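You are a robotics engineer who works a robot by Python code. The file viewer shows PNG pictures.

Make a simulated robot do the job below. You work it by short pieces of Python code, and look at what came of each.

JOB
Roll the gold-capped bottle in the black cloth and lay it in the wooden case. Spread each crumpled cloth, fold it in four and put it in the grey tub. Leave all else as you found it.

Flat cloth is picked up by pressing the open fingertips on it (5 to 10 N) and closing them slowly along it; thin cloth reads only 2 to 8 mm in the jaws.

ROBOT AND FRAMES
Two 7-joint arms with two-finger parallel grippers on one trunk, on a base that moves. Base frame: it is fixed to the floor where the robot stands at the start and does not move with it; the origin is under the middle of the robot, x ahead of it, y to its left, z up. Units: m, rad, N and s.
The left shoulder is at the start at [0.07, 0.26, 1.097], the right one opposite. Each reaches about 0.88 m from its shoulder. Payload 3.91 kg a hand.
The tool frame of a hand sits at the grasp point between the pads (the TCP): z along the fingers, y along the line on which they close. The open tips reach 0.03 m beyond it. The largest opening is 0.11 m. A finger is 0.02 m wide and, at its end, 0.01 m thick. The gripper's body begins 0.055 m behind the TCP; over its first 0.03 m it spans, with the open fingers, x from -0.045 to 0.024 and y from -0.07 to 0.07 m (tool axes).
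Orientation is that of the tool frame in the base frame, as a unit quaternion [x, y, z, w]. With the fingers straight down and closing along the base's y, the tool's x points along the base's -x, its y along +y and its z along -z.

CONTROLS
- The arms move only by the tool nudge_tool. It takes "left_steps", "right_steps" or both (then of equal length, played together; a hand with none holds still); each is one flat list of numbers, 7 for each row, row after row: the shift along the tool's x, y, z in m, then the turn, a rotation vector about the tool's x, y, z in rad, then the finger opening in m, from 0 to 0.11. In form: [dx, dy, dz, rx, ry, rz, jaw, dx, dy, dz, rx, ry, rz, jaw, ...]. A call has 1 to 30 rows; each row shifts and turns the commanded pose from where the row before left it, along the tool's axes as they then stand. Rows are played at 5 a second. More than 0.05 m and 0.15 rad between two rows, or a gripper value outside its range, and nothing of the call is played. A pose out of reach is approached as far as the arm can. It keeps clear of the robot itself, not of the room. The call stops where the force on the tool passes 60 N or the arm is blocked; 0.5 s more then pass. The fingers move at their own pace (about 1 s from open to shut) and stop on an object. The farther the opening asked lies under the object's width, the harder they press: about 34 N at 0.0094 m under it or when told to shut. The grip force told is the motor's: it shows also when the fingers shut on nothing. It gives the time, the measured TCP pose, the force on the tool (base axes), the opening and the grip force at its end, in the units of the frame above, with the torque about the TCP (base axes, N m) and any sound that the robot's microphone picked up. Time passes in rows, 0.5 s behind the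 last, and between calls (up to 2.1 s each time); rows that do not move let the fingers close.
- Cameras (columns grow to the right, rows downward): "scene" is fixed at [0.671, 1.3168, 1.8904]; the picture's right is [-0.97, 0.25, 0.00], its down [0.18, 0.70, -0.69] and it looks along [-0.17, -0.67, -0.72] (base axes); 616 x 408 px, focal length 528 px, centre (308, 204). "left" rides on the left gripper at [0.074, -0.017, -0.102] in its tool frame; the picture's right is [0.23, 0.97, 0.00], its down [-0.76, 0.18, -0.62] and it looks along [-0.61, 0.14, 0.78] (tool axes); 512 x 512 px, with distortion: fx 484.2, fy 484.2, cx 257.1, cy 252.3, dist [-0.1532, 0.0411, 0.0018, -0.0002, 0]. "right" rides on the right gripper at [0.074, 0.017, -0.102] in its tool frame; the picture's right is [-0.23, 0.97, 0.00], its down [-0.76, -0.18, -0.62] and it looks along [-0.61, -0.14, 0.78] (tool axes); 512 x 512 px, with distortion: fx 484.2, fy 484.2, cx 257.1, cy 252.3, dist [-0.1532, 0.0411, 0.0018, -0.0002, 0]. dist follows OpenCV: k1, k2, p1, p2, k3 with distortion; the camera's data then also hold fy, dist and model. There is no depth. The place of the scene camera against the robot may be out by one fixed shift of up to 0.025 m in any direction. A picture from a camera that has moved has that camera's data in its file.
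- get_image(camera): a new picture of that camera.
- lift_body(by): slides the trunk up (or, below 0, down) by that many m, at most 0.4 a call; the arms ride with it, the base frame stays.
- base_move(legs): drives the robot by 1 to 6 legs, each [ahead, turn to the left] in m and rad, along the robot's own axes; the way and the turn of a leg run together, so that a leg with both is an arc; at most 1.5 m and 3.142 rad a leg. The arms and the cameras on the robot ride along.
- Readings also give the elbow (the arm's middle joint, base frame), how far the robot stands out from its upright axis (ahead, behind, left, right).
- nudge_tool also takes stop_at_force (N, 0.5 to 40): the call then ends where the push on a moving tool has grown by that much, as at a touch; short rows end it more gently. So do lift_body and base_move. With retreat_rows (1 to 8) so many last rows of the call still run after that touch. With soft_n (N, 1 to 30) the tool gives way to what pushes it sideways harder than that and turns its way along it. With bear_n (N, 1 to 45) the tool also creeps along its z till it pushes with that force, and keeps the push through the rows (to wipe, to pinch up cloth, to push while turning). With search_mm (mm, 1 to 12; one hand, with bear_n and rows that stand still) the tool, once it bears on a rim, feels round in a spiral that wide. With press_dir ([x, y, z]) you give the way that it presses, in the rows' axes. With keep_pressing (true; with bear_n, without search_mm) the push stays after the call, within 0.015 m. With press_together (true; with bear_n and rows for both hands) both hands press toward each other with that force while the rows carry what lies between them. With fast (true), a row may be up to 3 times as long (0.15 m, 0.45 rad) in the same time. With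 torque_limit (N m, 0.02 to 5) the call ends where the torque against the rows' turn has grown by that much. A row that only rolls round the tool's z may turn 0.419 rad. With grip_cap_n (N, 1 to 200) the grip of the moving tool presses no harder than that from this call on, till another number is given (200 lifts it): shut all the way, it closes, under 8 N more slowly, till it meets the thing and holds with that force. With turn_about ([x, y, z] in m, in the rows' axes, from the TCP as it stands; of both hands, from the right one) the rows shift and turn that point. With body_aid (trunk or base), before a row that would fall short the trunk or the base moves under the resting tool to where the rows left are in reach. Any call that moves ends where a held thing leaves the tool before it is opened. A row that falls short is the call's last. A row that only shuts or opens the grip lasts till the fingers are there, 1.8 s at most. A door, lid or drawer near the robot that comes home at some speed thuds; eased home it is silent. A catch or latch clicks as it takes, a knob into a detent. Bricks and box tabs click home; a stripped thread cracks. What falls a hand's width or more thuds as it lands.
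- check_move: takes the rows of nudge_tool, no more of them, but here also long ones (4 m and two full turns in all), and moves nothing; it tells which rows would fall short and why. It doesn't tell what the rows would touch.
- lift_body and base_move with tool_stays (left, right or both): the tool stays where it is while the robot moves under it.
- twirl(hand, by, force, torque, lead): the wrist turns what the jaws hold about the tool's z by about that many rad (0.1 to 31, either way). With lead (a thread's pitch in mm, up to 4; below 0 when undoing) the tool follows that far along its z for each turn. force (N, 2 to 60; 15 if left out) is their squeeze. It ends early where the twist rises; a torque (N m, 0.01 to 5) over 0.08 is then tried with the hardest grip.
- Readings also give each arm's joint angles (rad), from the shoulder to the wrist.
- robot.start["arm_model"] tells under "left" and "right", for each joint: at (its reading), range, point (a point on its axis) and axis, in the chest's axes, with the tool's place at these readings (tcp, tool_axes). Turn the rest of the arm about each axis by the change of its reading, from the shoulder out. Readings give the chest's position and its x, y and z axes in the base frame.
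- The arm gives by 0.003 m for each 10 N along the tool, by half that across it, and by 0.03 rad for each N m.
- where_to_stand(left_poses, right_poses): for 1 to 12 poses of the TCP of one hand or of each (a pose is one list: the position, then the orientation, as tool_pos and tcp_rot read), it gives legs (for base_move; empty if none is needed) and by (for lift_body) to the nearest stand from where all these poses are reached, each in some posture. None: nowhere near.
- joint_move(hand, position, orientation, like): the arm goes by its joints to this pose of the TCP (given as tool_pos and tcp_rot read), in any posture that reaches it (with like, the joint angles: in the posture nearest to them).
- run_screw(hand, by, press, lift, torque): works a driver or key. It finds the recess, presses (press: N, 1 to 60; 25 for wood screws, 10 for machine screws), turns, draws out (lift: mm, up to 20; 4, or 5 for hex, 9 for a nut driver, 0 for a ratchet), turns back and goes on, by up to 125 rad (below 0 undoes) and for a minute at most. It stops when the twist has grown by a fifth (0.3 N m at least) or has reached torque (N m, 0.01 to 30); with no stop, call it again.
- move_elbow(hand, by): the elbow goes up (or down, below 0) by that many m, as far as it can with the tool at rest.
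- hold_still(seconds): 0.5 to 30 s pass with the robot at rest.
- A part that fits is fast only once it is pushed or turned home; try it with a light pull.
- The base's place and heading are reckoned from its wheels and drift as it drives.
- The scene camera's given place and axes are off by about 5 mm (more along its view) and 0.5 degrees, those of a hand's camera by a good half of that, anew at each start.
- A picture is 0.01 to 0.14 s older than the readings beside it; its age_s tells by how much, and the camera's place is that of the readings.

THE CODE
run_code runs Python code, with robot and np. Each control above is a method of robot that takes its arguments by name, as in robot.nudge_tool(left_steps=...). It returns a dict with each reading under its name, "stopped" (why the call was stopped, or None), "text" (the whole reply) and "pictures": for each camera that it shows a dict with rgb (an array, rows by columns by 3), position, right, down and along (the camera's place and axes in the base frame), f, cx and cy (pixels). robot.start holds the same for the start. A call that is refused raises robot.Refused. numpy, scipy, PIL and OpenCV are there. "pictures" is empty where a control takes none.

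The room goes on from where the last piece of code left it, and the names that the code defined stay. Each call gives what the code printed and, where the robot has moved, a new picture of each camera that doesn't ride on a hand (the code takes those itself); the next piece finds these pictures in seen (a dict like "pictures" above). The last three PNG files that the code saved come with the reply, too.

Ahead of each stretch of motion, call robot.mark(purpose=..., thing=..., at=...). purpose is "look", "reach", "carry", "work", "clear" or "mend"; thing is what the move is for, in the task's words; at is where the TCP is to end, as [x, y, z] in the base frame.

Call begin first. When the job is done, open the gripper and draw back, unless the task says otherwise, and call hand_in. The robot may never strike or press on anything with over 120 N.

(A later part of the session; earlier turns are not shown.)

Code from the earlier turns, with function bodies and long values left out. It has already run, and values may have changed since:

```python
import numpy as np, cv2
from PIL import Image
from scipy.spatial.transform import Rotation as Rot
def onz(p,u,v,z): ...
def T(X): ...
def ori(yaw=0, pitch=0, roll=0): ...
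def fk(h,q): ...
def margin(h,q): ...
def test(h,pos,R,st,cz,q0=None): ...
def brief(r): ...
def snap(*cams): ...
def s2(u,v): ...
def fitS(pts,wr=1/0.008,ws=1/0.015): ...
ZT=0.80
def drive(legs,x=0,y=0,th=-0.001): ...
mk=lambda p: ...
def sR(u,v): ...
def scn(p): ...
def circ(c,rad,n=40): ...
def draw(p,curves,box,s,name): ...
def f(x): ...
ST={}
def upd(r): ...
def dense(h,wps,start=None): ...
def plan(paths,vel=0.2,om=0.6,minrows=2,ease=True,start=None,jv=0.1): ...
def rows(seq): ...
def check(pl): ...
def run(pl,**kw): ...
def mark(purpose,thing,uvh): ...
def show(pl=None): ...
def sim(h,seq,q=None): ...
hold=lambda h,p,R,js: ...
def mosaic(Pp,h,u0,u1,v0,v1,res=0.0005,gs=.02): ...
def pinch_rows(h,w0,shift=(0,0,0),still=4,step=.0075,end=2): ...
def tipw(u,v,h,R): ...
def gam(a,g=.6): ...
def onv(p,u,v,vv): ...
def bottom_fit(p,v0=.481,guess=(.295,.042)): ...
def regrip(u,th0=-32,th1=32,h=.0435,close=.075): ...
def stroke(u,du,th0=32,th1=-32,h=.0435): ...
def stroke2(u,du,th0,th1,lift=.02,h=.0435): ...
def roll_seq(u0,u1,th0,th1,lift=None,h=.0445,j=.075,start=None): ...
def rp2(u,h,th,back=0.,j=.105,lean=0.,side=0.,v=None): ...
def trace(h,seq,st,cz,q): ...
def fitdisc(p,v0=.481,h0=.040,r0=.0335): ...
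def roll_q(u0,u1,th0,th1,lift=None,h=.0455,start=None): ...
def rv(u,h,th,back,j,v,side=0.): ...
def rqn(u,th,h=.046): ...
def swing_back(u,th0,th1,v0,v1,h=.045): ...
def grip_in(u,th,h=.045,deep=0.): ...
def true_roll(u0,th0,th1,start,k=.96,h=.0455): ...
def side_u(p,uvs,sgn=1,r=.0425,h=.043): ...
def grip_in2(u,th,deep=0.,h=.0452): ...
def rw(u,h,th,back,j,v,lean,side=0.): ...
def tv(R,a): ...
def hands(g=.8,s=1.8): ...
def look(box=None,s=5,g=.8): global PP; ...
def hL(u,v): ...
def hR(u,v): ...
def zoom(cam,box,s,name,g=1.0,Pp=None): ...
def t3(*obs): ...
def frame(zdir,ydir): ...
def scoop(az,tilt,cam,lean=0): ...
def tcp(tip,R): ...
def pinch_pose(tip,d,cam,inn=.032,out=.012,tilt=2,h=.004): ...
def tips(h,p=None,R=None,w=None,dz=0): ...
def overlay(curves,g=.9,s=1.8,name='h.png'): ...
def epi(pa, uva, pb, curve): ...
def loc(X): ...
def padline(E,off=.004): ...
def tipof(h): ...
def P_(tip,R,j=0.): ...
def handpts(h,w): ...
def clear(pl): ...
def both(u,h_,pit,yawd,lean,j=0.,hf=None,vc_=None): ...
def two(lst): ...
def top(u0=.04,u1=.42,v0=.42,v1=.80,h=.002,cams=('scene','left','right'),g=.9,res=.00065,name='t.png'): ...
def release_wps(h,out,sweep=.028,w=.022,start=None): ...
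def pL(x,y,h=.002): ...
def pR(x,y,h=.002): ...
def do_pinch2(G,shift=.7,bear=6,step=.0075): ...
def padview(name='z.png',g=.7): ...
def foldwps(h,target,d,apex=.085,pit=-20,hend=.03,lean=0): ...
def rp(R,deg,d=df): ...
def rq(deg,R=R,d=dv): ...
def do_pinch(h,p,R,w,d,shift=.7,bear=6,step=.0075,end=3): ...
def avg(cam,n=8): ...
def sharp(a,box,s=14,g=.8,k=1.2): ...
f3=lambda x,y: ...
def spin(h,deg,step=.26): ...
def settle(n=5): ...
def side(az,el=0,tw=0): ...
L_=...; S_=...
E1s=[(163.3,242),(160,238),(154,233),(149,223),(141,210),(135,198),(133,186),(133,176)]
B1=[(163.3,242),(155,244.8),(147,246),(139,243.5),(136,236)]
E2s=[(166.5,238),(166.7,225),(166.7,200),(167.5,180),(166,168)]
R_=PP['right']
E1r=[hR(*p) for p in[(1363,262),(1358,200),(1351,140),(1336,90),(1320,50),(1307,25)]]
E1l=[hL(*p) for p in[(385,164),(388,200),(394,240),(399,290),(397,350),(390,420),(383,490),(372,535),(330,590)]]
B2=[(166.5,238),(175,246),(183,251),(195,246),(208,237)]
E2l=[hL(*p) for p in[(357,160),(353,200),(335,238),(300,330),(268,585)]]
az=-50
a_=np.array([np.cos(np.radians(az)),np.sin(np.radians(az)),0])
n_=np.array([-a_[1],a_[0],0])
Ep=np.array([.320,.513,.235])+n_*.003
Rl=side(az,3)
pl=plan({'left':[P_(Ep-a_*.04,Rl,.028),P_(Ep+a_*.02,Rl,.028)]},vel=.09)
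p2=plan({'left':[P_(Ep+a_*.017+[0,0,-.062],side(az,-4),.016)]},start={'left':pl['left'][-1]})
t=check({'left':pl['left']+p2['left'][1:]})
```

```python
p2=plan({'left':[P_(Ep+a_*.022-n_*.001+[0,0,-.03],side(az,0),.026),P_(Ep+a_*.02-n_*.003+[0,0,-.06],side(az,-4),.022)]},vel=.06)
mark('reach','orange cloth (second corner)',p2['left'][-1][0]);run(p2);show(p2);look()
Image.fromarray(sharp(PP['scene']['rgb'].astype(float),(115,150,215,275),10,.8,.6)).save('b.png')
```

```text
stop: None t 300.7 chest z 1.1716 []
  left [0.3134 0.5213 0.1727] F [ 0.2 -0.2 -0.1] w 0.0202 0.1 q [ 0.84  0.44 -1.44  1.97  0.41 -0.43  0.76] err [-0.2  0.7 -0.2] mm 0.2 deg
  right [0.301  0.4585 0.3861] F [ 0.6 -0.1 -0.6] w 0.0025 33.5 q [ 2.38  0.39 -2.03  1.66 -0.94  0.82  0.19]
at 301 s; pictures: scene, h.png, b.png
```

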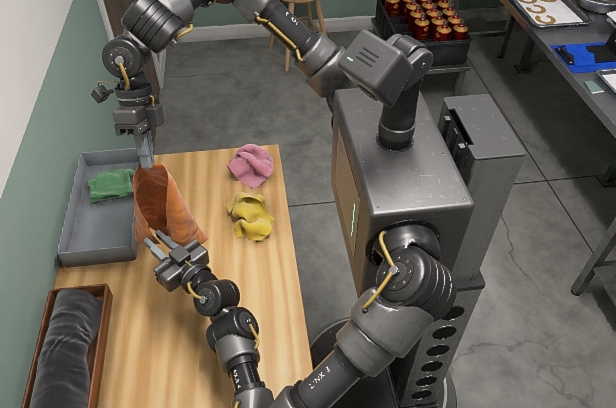

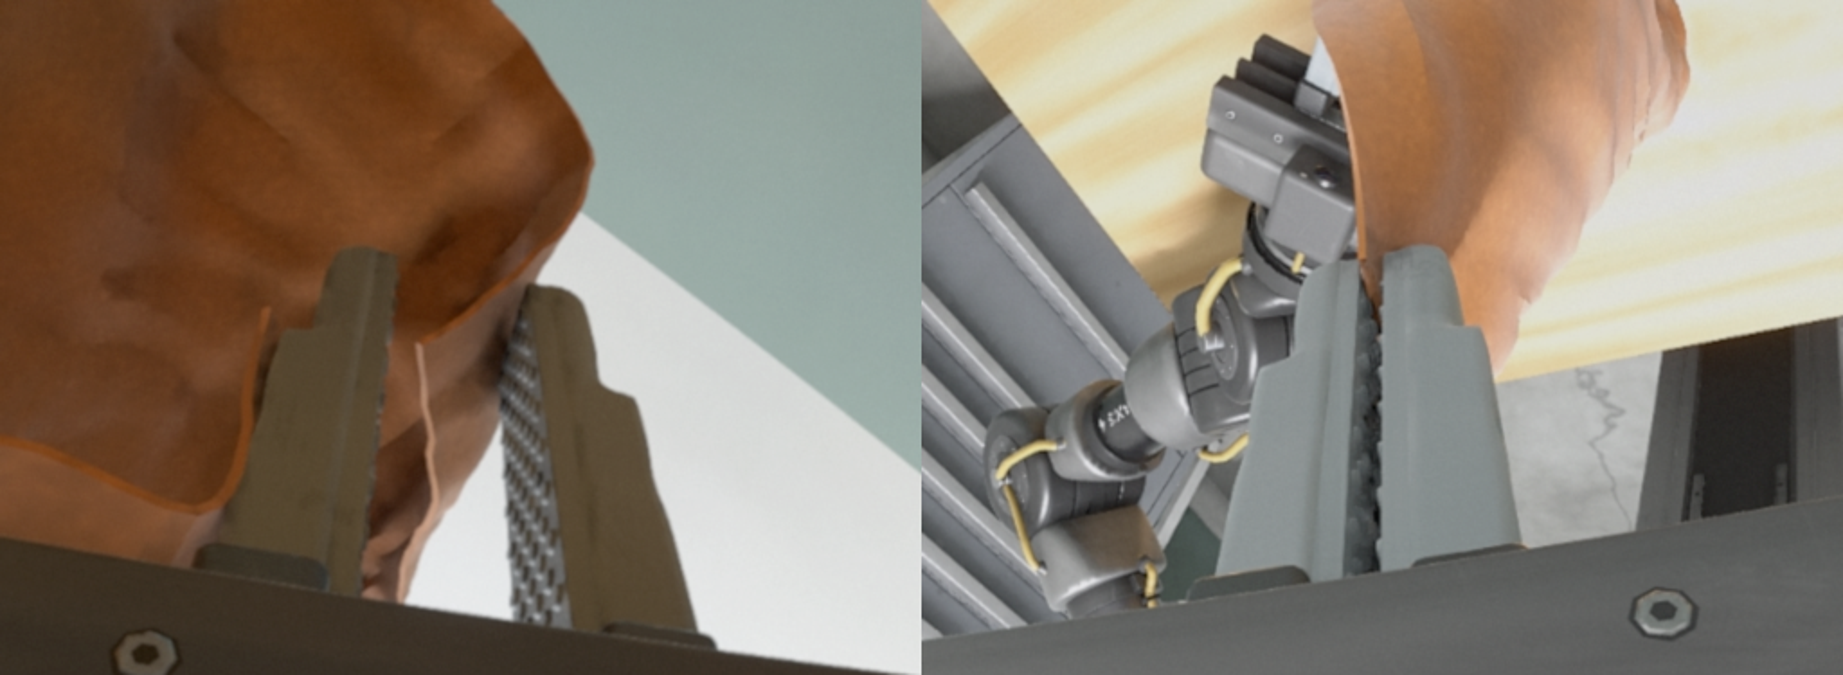

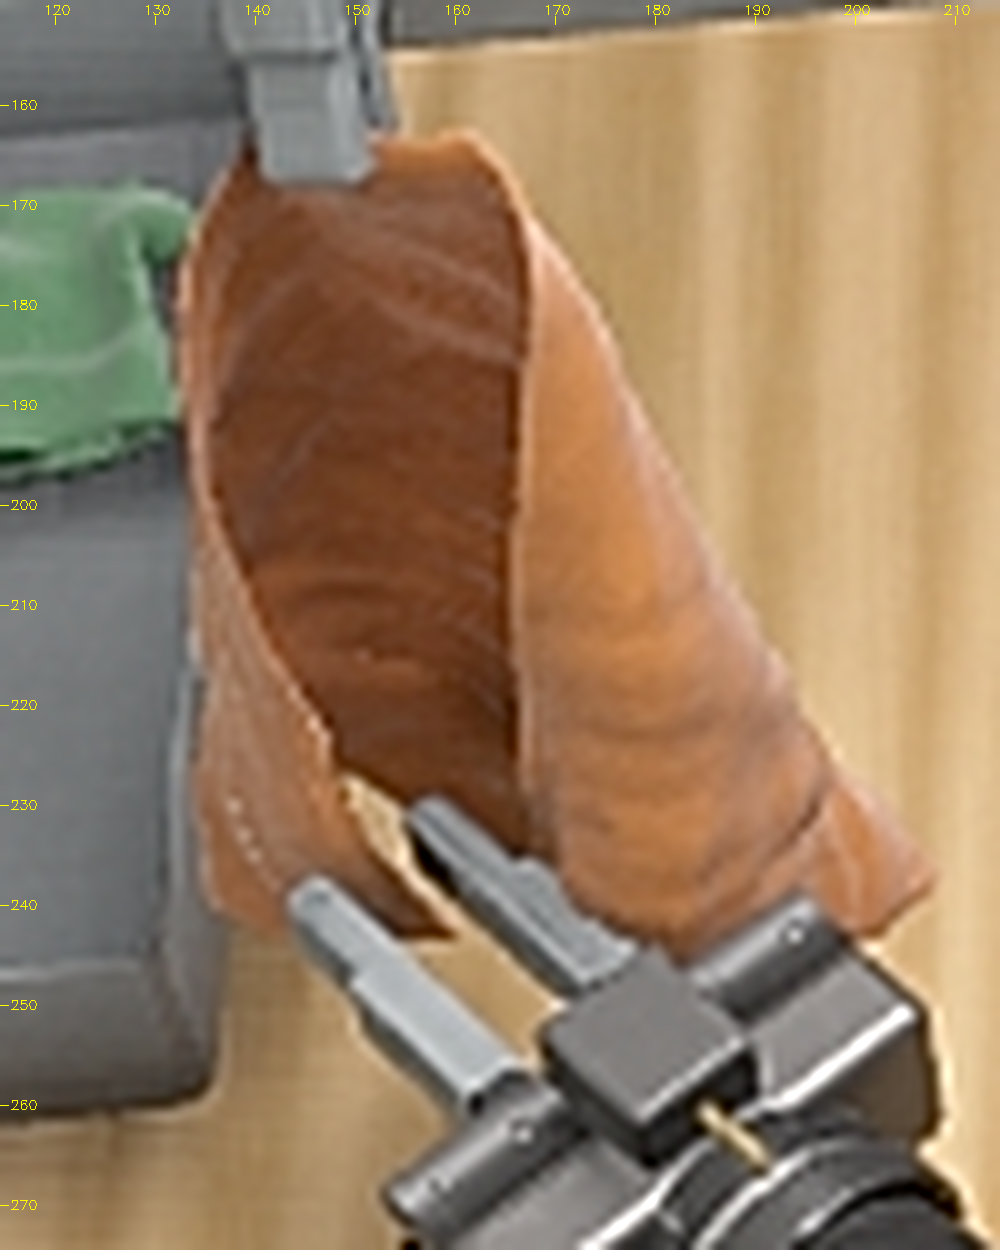

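```python
p,R=ST['left']['p'],ST['left']['R'];q=p+a_*.002+n_*.003
seq=[(p,R,.02),((p+q)/2,R,.012),(q,R,.004),(q,R,0),(q,R,0),(q,R,0)]
mark('reach','orange cloth (second corner)',q);run({'left':seq});show({'left':seq});look();padview();print(tipof('left'),tipof('right'),np.linalg.norm(tipof('left')-tipof('right')))
```

```text
stop: None t 302.3 chest z 1.1716 []
  left [0.3175 0.5208 0.1724] F [ 0.3  0.  -0.2] w 0.0019 33.7 q [ 0.84  0.44 -1.44  1.96  0.4  -0.42  0.76] err [ 0.5 -0.8 -0.3] mm 0.3 deg
  right [0.301  0.4585 0.3861] F [ 0.6 -0.1 -0.4] w 0.0025 34.0 q [ 2.38  0.39 -2.03  1.66 -0.94  0.82  0.19] 
[0.33666709 0.49791131 0.1746194 ] [0.30084029 0.46888843 0.35795119] 0.18904082941627462
at 302 s; pictures: scene, h.png, z.png
```

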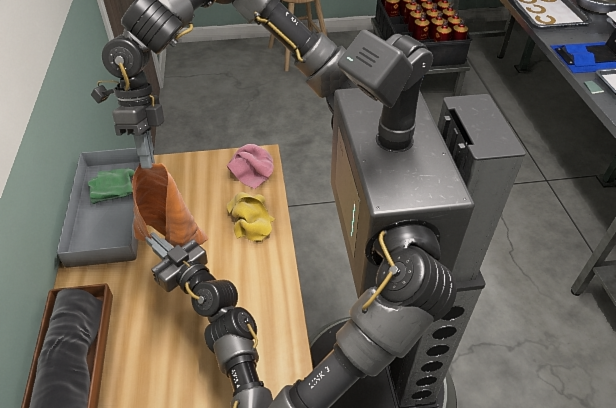

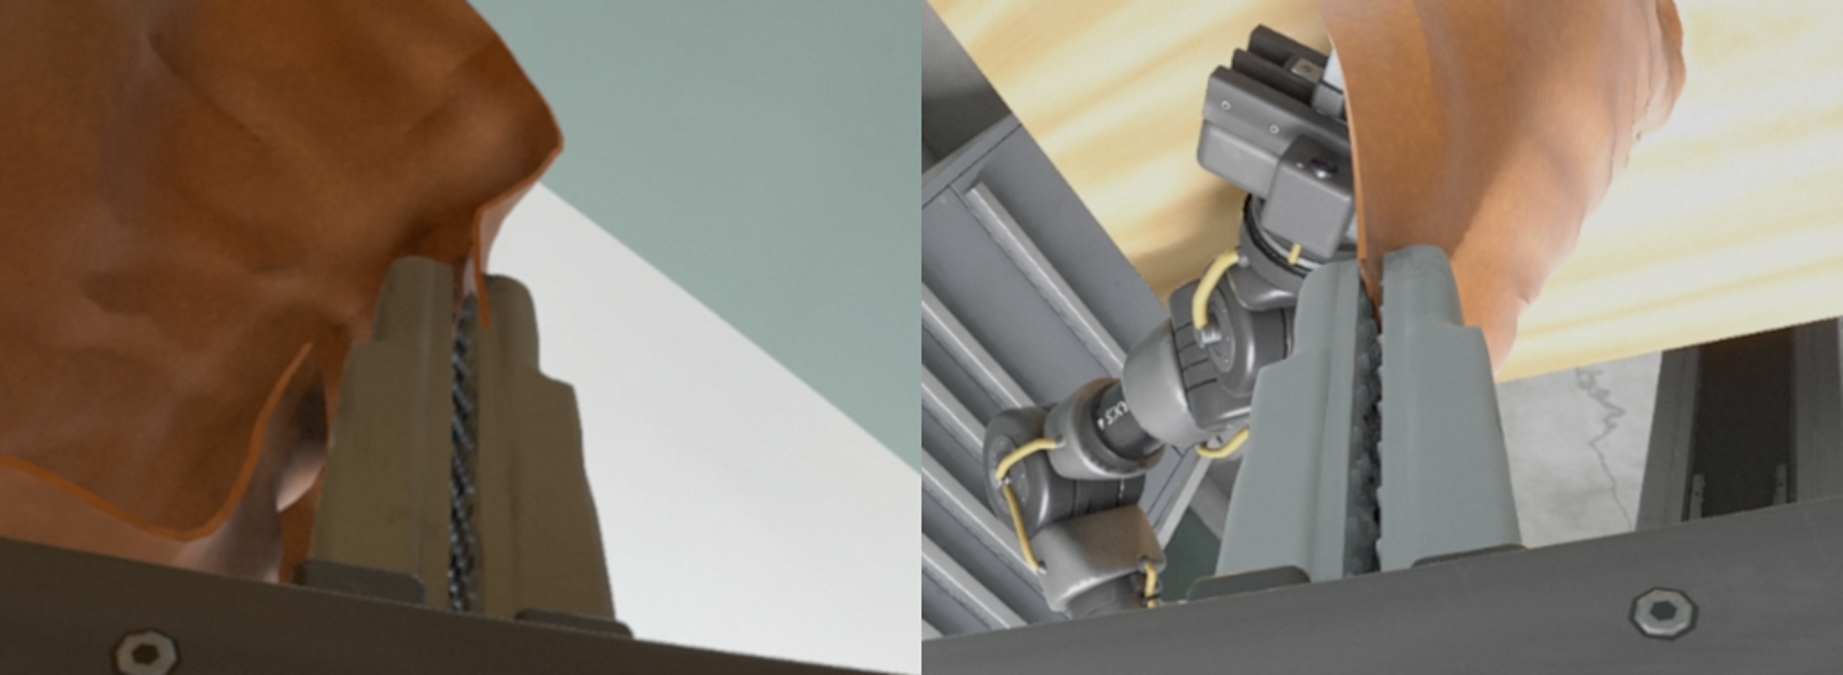

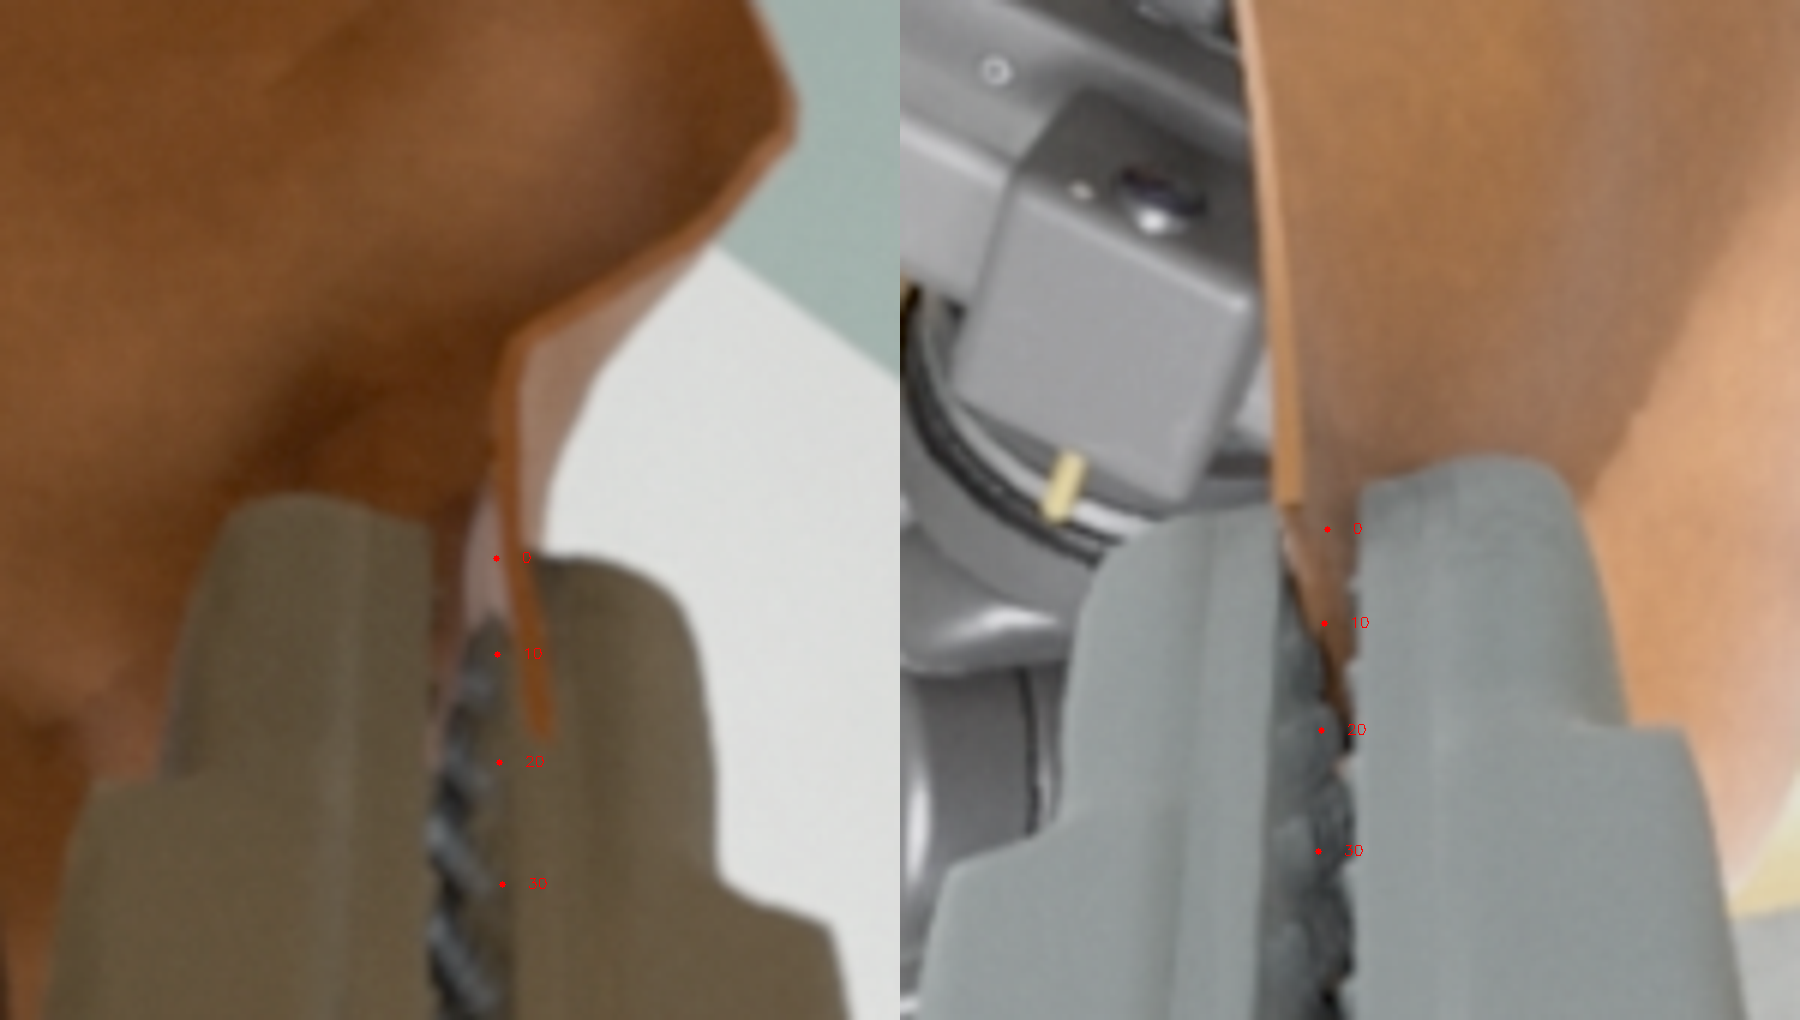

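```python
R0r=ST['right']['R'];Rf=ori(270,-16,22)
tot=(R0r.inv()*ori(270,0,20)).as_rotvec();print(np.degrees(tot))
def rr(k): return R0r*Rot.from_rotvec(tot*k)
rt=np.array([(.29,.48,.35),(.265,.495,.33),(.21,.507,.30),(.14,.51,.285)])
off=np.array([(.018,.09,-.152),(.005,.148,-.094),(0,.175,-.03),(0,.18,0)])
RL=[side(-66,12),side(-80,38),ori(-90,-6,-32),ori(-90,-16,-22)];RR=[rr(.3),rr(.65),ori(265,-6,21),Rf]
pl=plan({'right':[P_(a,R) for a,R in zip(rt,RR)],'left':[P_(a+o,R) for a,o,R in zip(rt,off,RL)]},vel=.14,om=.62)
dd=[np.linalg.norm((a[0]+.03*tv(a[1],[0,0,1]))-(b[0]+.03*tv(b[1],[0,0,1]))) for a,b in zip(pl['left'],pl['right'])];print(np.round(dd,3))
t=check(pl);print(t,clear(pl))
if 'short' not in t:
    mark('work','orange cloth (spread)',pl['right'][-1][0]);r=run(pl);show(pl);look((160,180,320,380),5)
```

```text
[-3.66043482e-01  3.90584160e-02 -1.05874697e+02]
[0.189 0.188 0.186 0.183 0.18  0.178 0.177 0.176 0.175 0.175 0.175 0.175
 0.175 0.176 0.177 0.178 0.178 0.179 0.18 ]
every row is in reach {'right': {}, 'left': {}}
stop: None t 306.4 chest z 1.1714 []
  left [0.1475 0.7007 0.3132] F [ 0.2 -0.3 -0.3] w 0.0019 34.1 q [ 2.03  0.65 -1.51  2.18 -1.16  0.74  1.75] err [-0.8 -0.1  1.5] mm 0.5 deg
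  right [0.148  0.4995 0.3118] F [ 0.1 -0.1 -0.6] w 0.0025 34.0 q [ 2.4   0.41 -2.1   2.14 -0.5   0.73 -1.19] err [-0.3  0.3  0.1] mm 0.4 deg
at 307 s; pictures: scene, h.png, a.png
```

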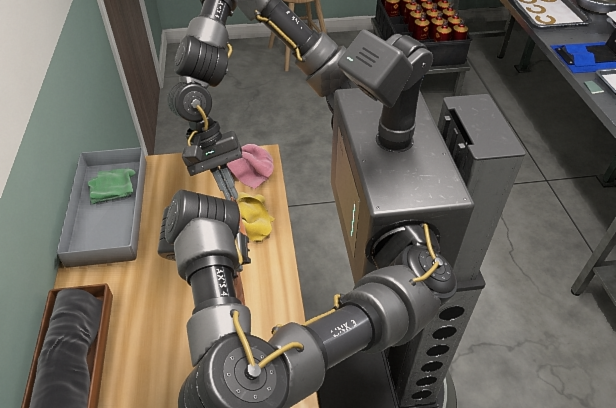

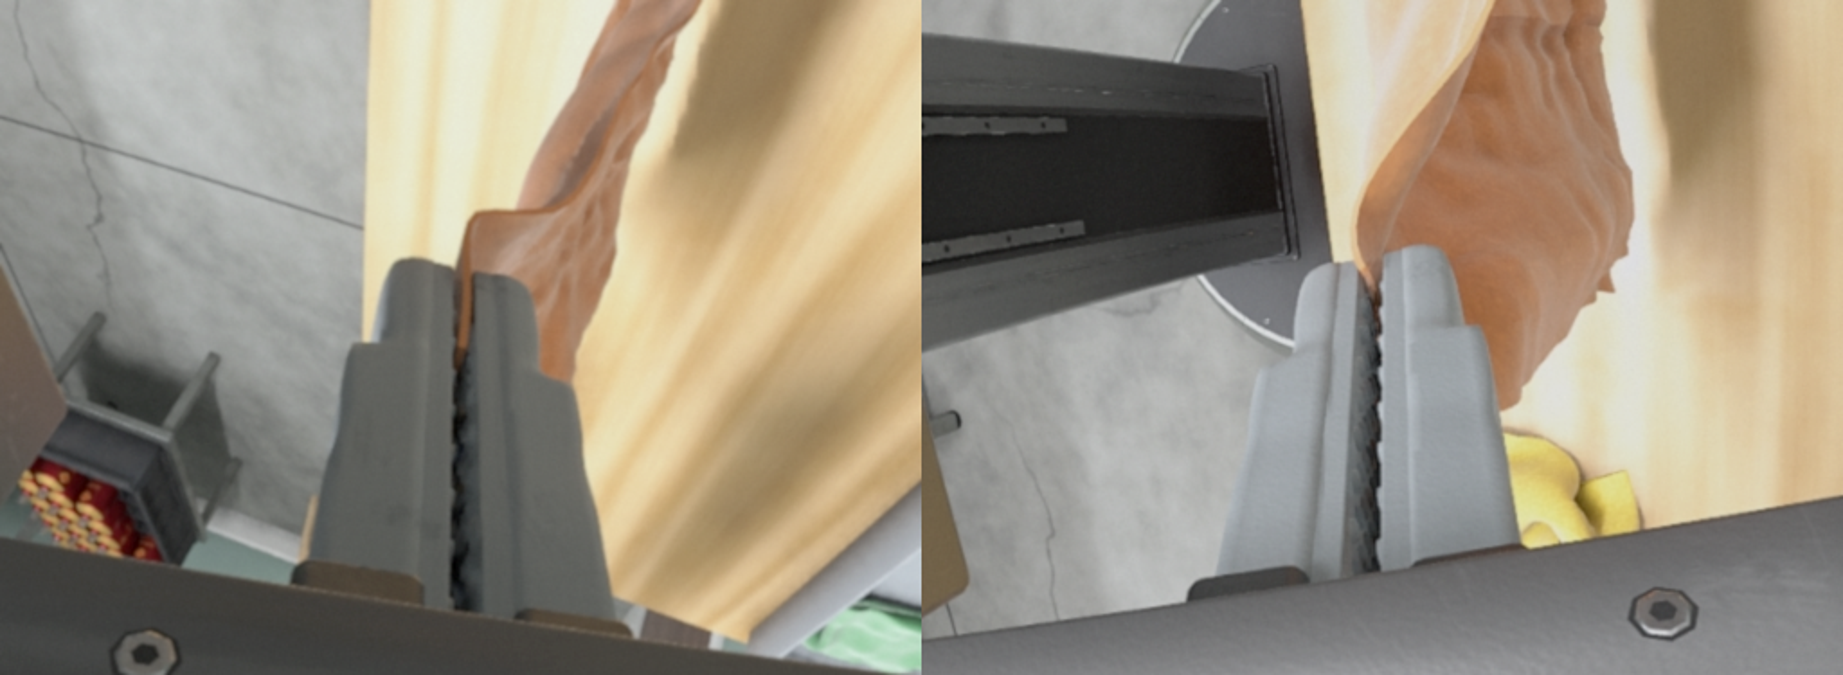

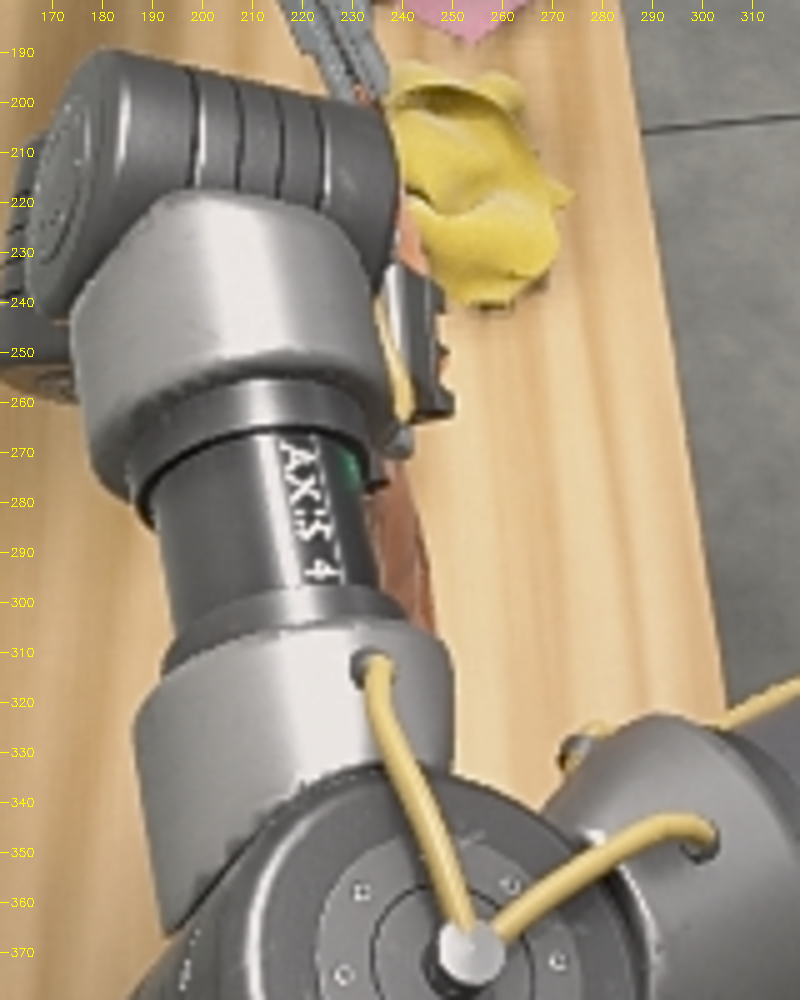

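```python
def stretch(dmax=.016,F=2.5,dz=0,du=0):
    sq={h:[(ST[h]['p']+np.array([du,s*dmax,dz])*k,ST[h]['R'],0) for k in np.linspace(0,1,9)] for h,s in(('left',1),('right',-1))}
    r=run(sq,stop_at_force=F);show();print('tip distance',np.linalg.norm(tipof('left')-tipof('right')))
mark('work','orange cloth (spread)',ST['right']['p']+[0,-.01,0]);stretch(.016);settle(4)
```

```text
stop: stopped in row 8 (right hand): the force on the tool changed by as much as was asked; the commanded pose now lies on the row's line, as far along as the tool got t 309.1 chest z 1.1714 []
  left [0.1481 0.7126 0.3126] F [ 0.1 -2.3 -0.6] w 0.0019 34.4 q [ 2.03  0.68 -1.51  2.18 -1.18  0.76  1.72] 
  right [0.1483 0.4865 0.3117] F [0.8 2.2 0. ] w 0.0025 34.0 q [ 2.4   0.44 -2.11  2.15 -0.51  0.74 -1.21] 
tip distance 0.2046086417292978
changed px 6004
changed px 0
at 310 s; pictures: scene, h.png
```

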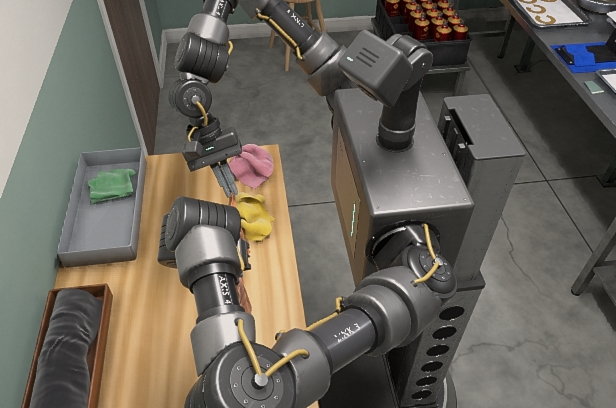

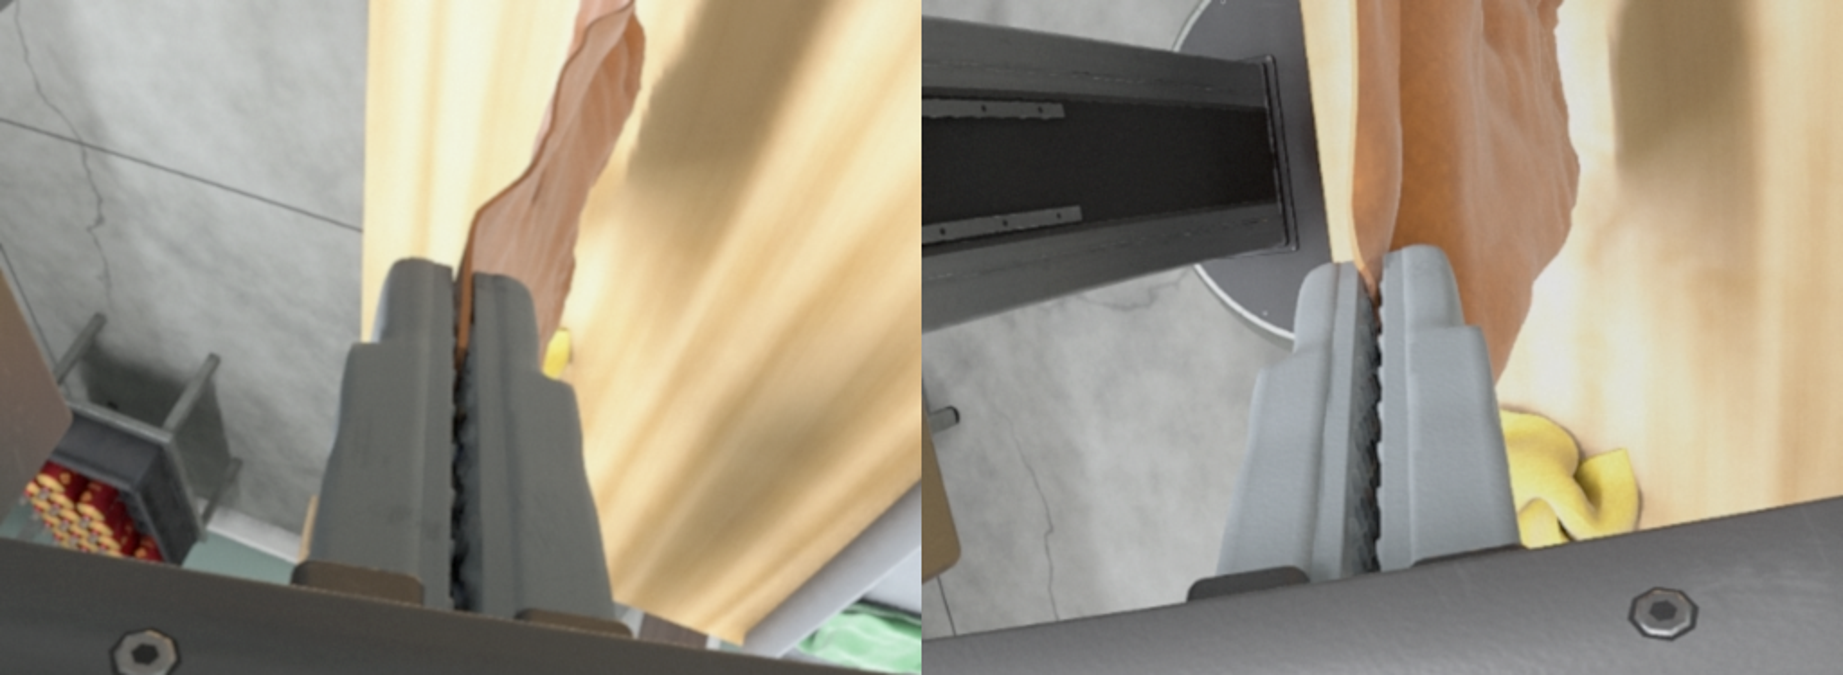

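```python
def both2(u,h_,pit,yawd,lean,hf,yr=90,c=.60):
    return P_((u,c+hf,h_),ori(-90+yawd,pit,-lean)),P_((u,c-hf,h_),ori(yr-yawd,pit,lean))
hf=.1015
B=[both2(.105,.245,-24,0,22,hf,270),both2(.122,.212,-24,2,22,hf,270),both2(.18,.16,-23,10,22,hf-.0005,270),both2(.25,.085,-22,22,21,hf-.0015,270),both2(.305,.025,-20,32,19,hf-.0025,270),both2(.322,.007,-19,34,19,hf-.0025,270)]
plB=plan(two(B),vel=.12)
t=check(plB);print(t,clear(plB))
if 'short' not in t:
    mark('work','orange cloth (spread)',plB['right'][-1][0]);run(plB);show(plB);look();top()
```

```text
every row is in reach {'left': {'table': (0.026, 17)}, 'right': {'tubF': (0.01, 17), 'tubL': (0.01, 17), 'table': (0.026, 17)}}
stop: None t 313.8 chest z 1.1717 []
  left [0.3304 0.7081 0.0358] F [-2.   0.   7.9] w 0.002 34.3 q [ 1.56  0.29 -1.94  1.18 -1.18  0.6   1.45] err [-1.4 -0.1  2. ] mm 0.7 deg
  right [0.331  0.4915 0.0343] F [ 0.5  0.  -0.1] w 0.0025 34.0 q [ 1.69  0.14 -2.26  1.25 -0.74  0.73 -1.32] err [-0.7 -0.2  0.5] mm 0.4 deg
at 314 s; pictures: scene, h.png, t.png
```

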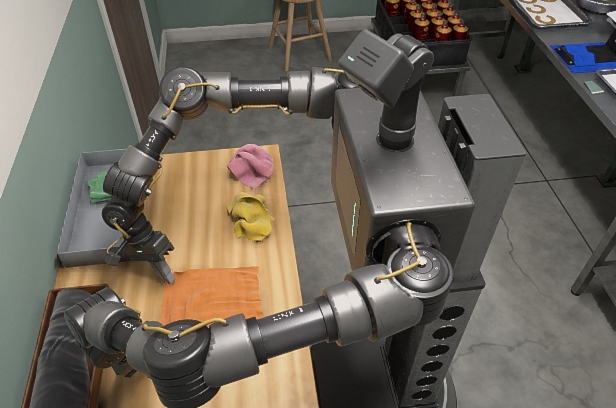

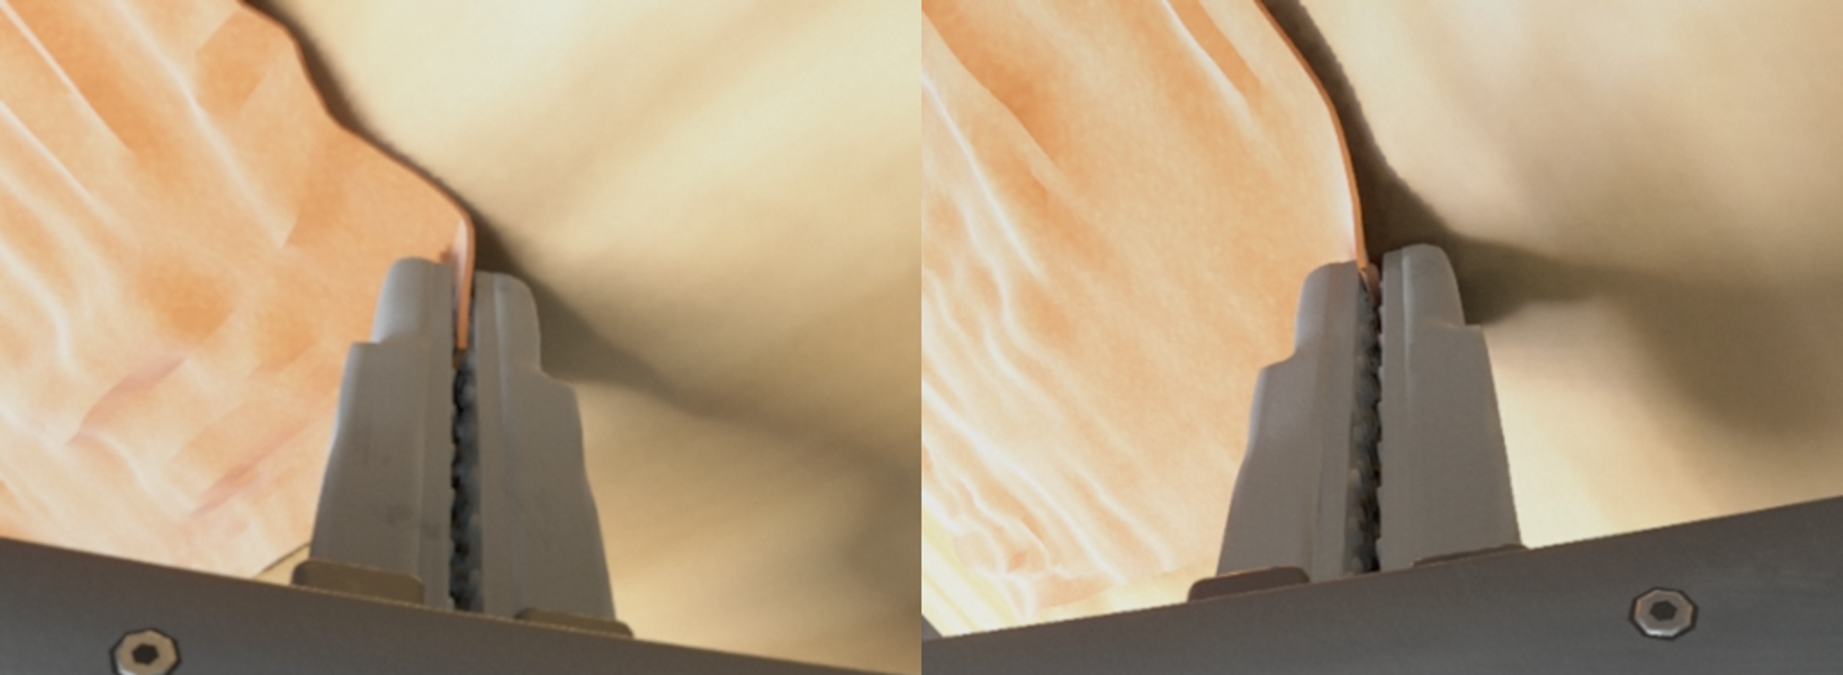

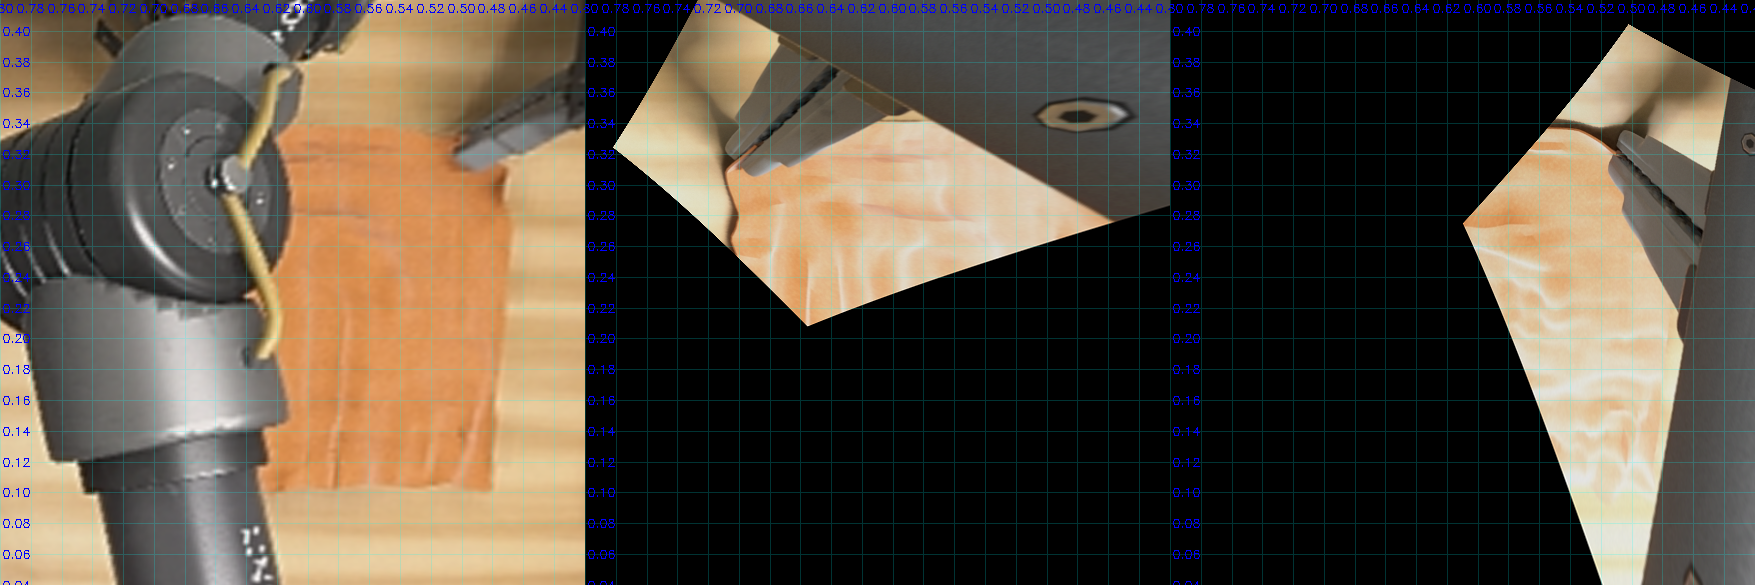

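```python
dc=np.array([1.,-.02]);hv=np.array([0,0,.06])
st={h:plB[h][-1] for h in plB}
wl=release_wps('left',(.75,.65),.016,w=.02,start=st['left']);wr=release_wps('right',(.55,-.8),.010,w=.02,start=st['right'])
wl=[(p+[0,0,dz],R,w) for (p,R,w),dz in zip(wl,(.003,.004,.004))];wr=[(p+[0,0,dz],R,w) for (p,R,w),dz in zip(wr,(.003,.009,.012))]
pl0=plan({'left':[wl[0]],'right':[wr[0]]},vel=.02,minrows=4,ease=False,start=st)
gl=pinch_pose((.10,.697),dc,-1,inn=.032,out=.011)
for cam,ym in((-1,250),(1,170)):
    gr=pinch_pose((.102,.501),dc,cam,inn=.032,out=.011)
    pl1=plan({'left':wl[1:]+[((.28,.72,.10),ori(-70,-10,-12),.035),(gl[0]+hv,gl[1],gl[2])],'right':wr[1:]+[((.27,.48,.10),ori(ym,-10,12),.035),(gr[0]+hv,gr[1],gr[2])]},vel=.13,start={h:pl0[h][-1] for h in pl0})
    p2=plan({'left':[gl[:3]],'right':[gr[:3]]},start={h:pl1[h][-1] for h in pl1})
    al={h:pl0[h]+pl1[h][1:]+p2[h][1:] for h in pl0};print(cam,len(al['left']),clear(al),check({h:al[h][:1]+al[h][-29:] for h in al}))
```

```text
-1 20 {'left': {'case': (0.024, 5), 'roll': (0.028, 5), 'table': (0.026, 0)}, 'right': {'tubF': (0.005, 4), 'tubL': (0.005, 4), 'table': (0.026, 0)}} every row is in reach
1 33 {'left': {'case': (0.024, 5), 'roll': (0.029, 5), 'table': (0.026, 0)}, 'right': {'tubF': (0.005, 4), 'tubL': (0.005, 4), 'table': (0.026, 0)}} every row is in reach
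at 314 s; pictures: scene
```

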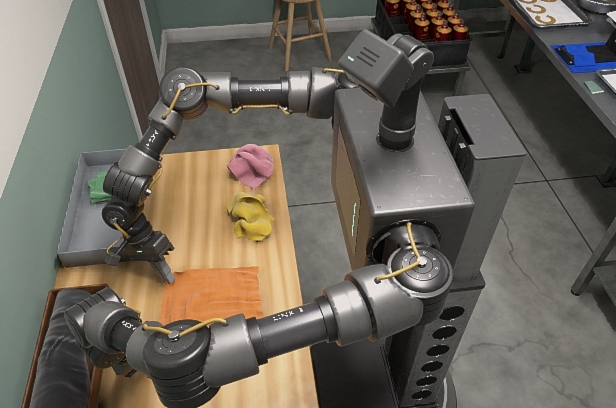

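```python
gr=pinch_pose((.102,.501),dc,-1,inn=.032,out=.011)
pl1=plan({'left':wl[1:]+[((.28,.72,.10),ori(-70,-10,-12),.035),(gl[0]+hv,gl[1],gl[2])],'right':wr[1:]+[((.27,.48,.10),ori(250,-10,12),.035),(gr[0]+hv,gr[1],gr[2])]},vel=.13,start={h:pl0[h][-1] for h in pl0})
mark('clear','orange cloth (let go, spread)',wr[-1][0]);run(pl0)
mark('reach','orange cloth (near corners)',gr[0]+hv);run(pl1);show(pl1)
look();top();overlay(tips('left',gl[0],gl[1],gl[2])+tips('right',gr[0],gr[1],gr[2]))
```

```text
stop: None t 318.1 chest z 1.1714 []
  left [0.1083 0.6979 0.0936] F [ 0.3 -0.2 -0.3] w 0.0434 0.1 q [ 1.8   0.21 -1.93  2.48 -1.22 -0.12  2.18] err [-1.1  1.1 -0.4] mm 0.1 deg
  right [0.1118 0.5006 0.0933] F [ 0.7 -0.5 -0.1] w 0.0421 0.2 q [ 2.   -0.04 -2.13  2.34 -0.89 -0.08 -0.87] err [ 0.4 -0.2 -0.7] mm 0.3 deg
at 318 s; pictures: scene, t.png, h.png
```

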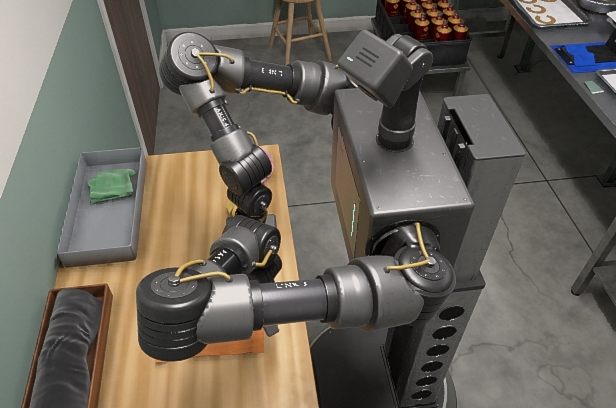

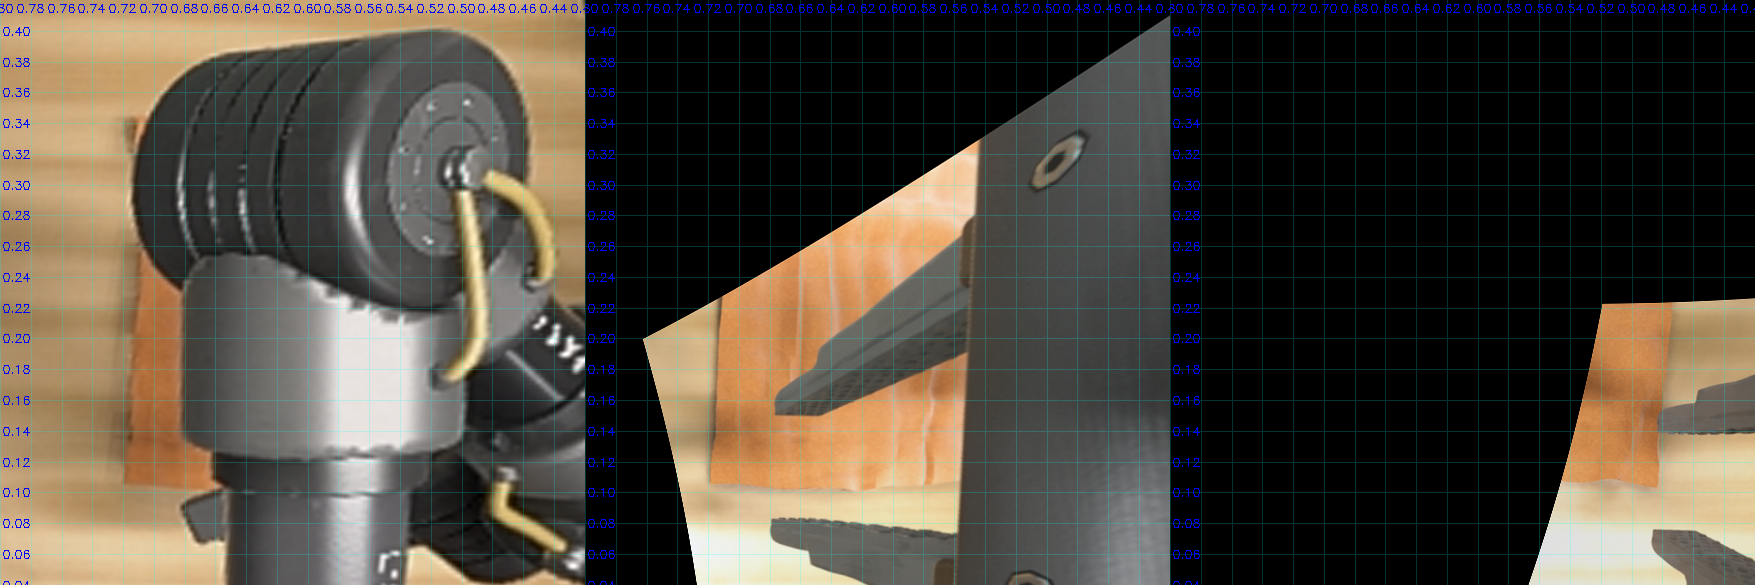

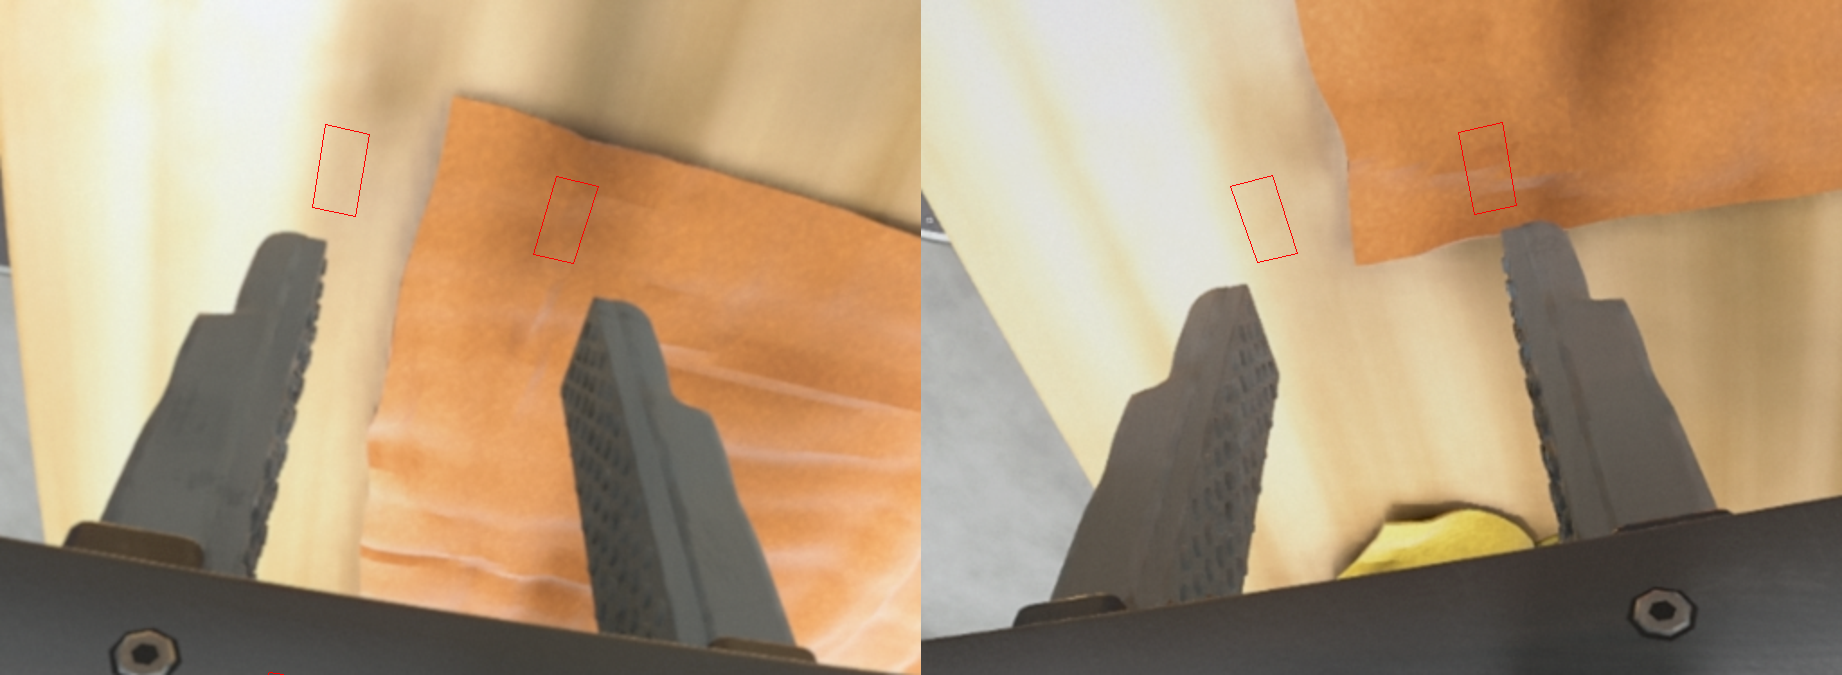

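```python
Cc=pL(454,96);Dc=pR(1356,265);print(Cc,Dc,np.linalg.norm(Cc-Dc))
e=(Cc-Dc)[:2];e/=np.linalg.norm(e);dc=np.array([e[1],-e[0]]);print(dc)
def do_pinch2(G,shift=.7,bear=6,step=.0075,end=3):
    pl=plan({h:[(g[0]+[0,0,.001],g[1],g[2])] for h,g in G.items()},vel=.1);t=check(pl)
    if 'short' in t: print(t);return
    run(pl)
    sq={h:pinch_rows(h,g[2],g[3]*g[2]/2*shift,still=3,step=step,end=end) for h,g in G.items()}
    run(sq,bear_n=bear);show(sq);print([ST['r'].get(h+'_mean force') for h in G])
gl=pinch_pose(Cc[:2]-e*.015,dc,-1,inn=.031,out=.010);gr=pinch_pose(Dc[:2]+e*.014+[.001,0],dc,-1,inn=.031,out=.010)
mark('reach','orange cloth (near corners)',gr[0]);do_pinch2({'left':gl,'right':gr});look();padview()
```

```text
[0.10598505 0.71866898 0.002     ] [0.10329024 0.48368053 0.002     ] 0.23500390379792763
[ 0.99993425 -0.01146706]
stop: None t 321.9 chest z 1.1722 []
  left [0.1284 0.703  0.0317] F [-0.9  0.2  4.7] w 0.0025 29.6 q [ 1.64  0.25 -2.01  2.32 -1.22 -0.27  2.  ] err [-1.4 -0.3 -3.6] mm 0.3 deg
  right [0.1276 0.498  0.0316] F [-0.6  0.3  5.2] w 0.003 5.4 q [ 1.84 -0.06 -2.24  2.22 -0.88 -0.2  -1.  ] err [-0.9  0.  -3.6] mm 0.6 deg
[[-1.32, -0.09, 5.72], [-0.7, 0.08, 5.05]]
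at 322 s; pictures: scene, h.png, z.png
```

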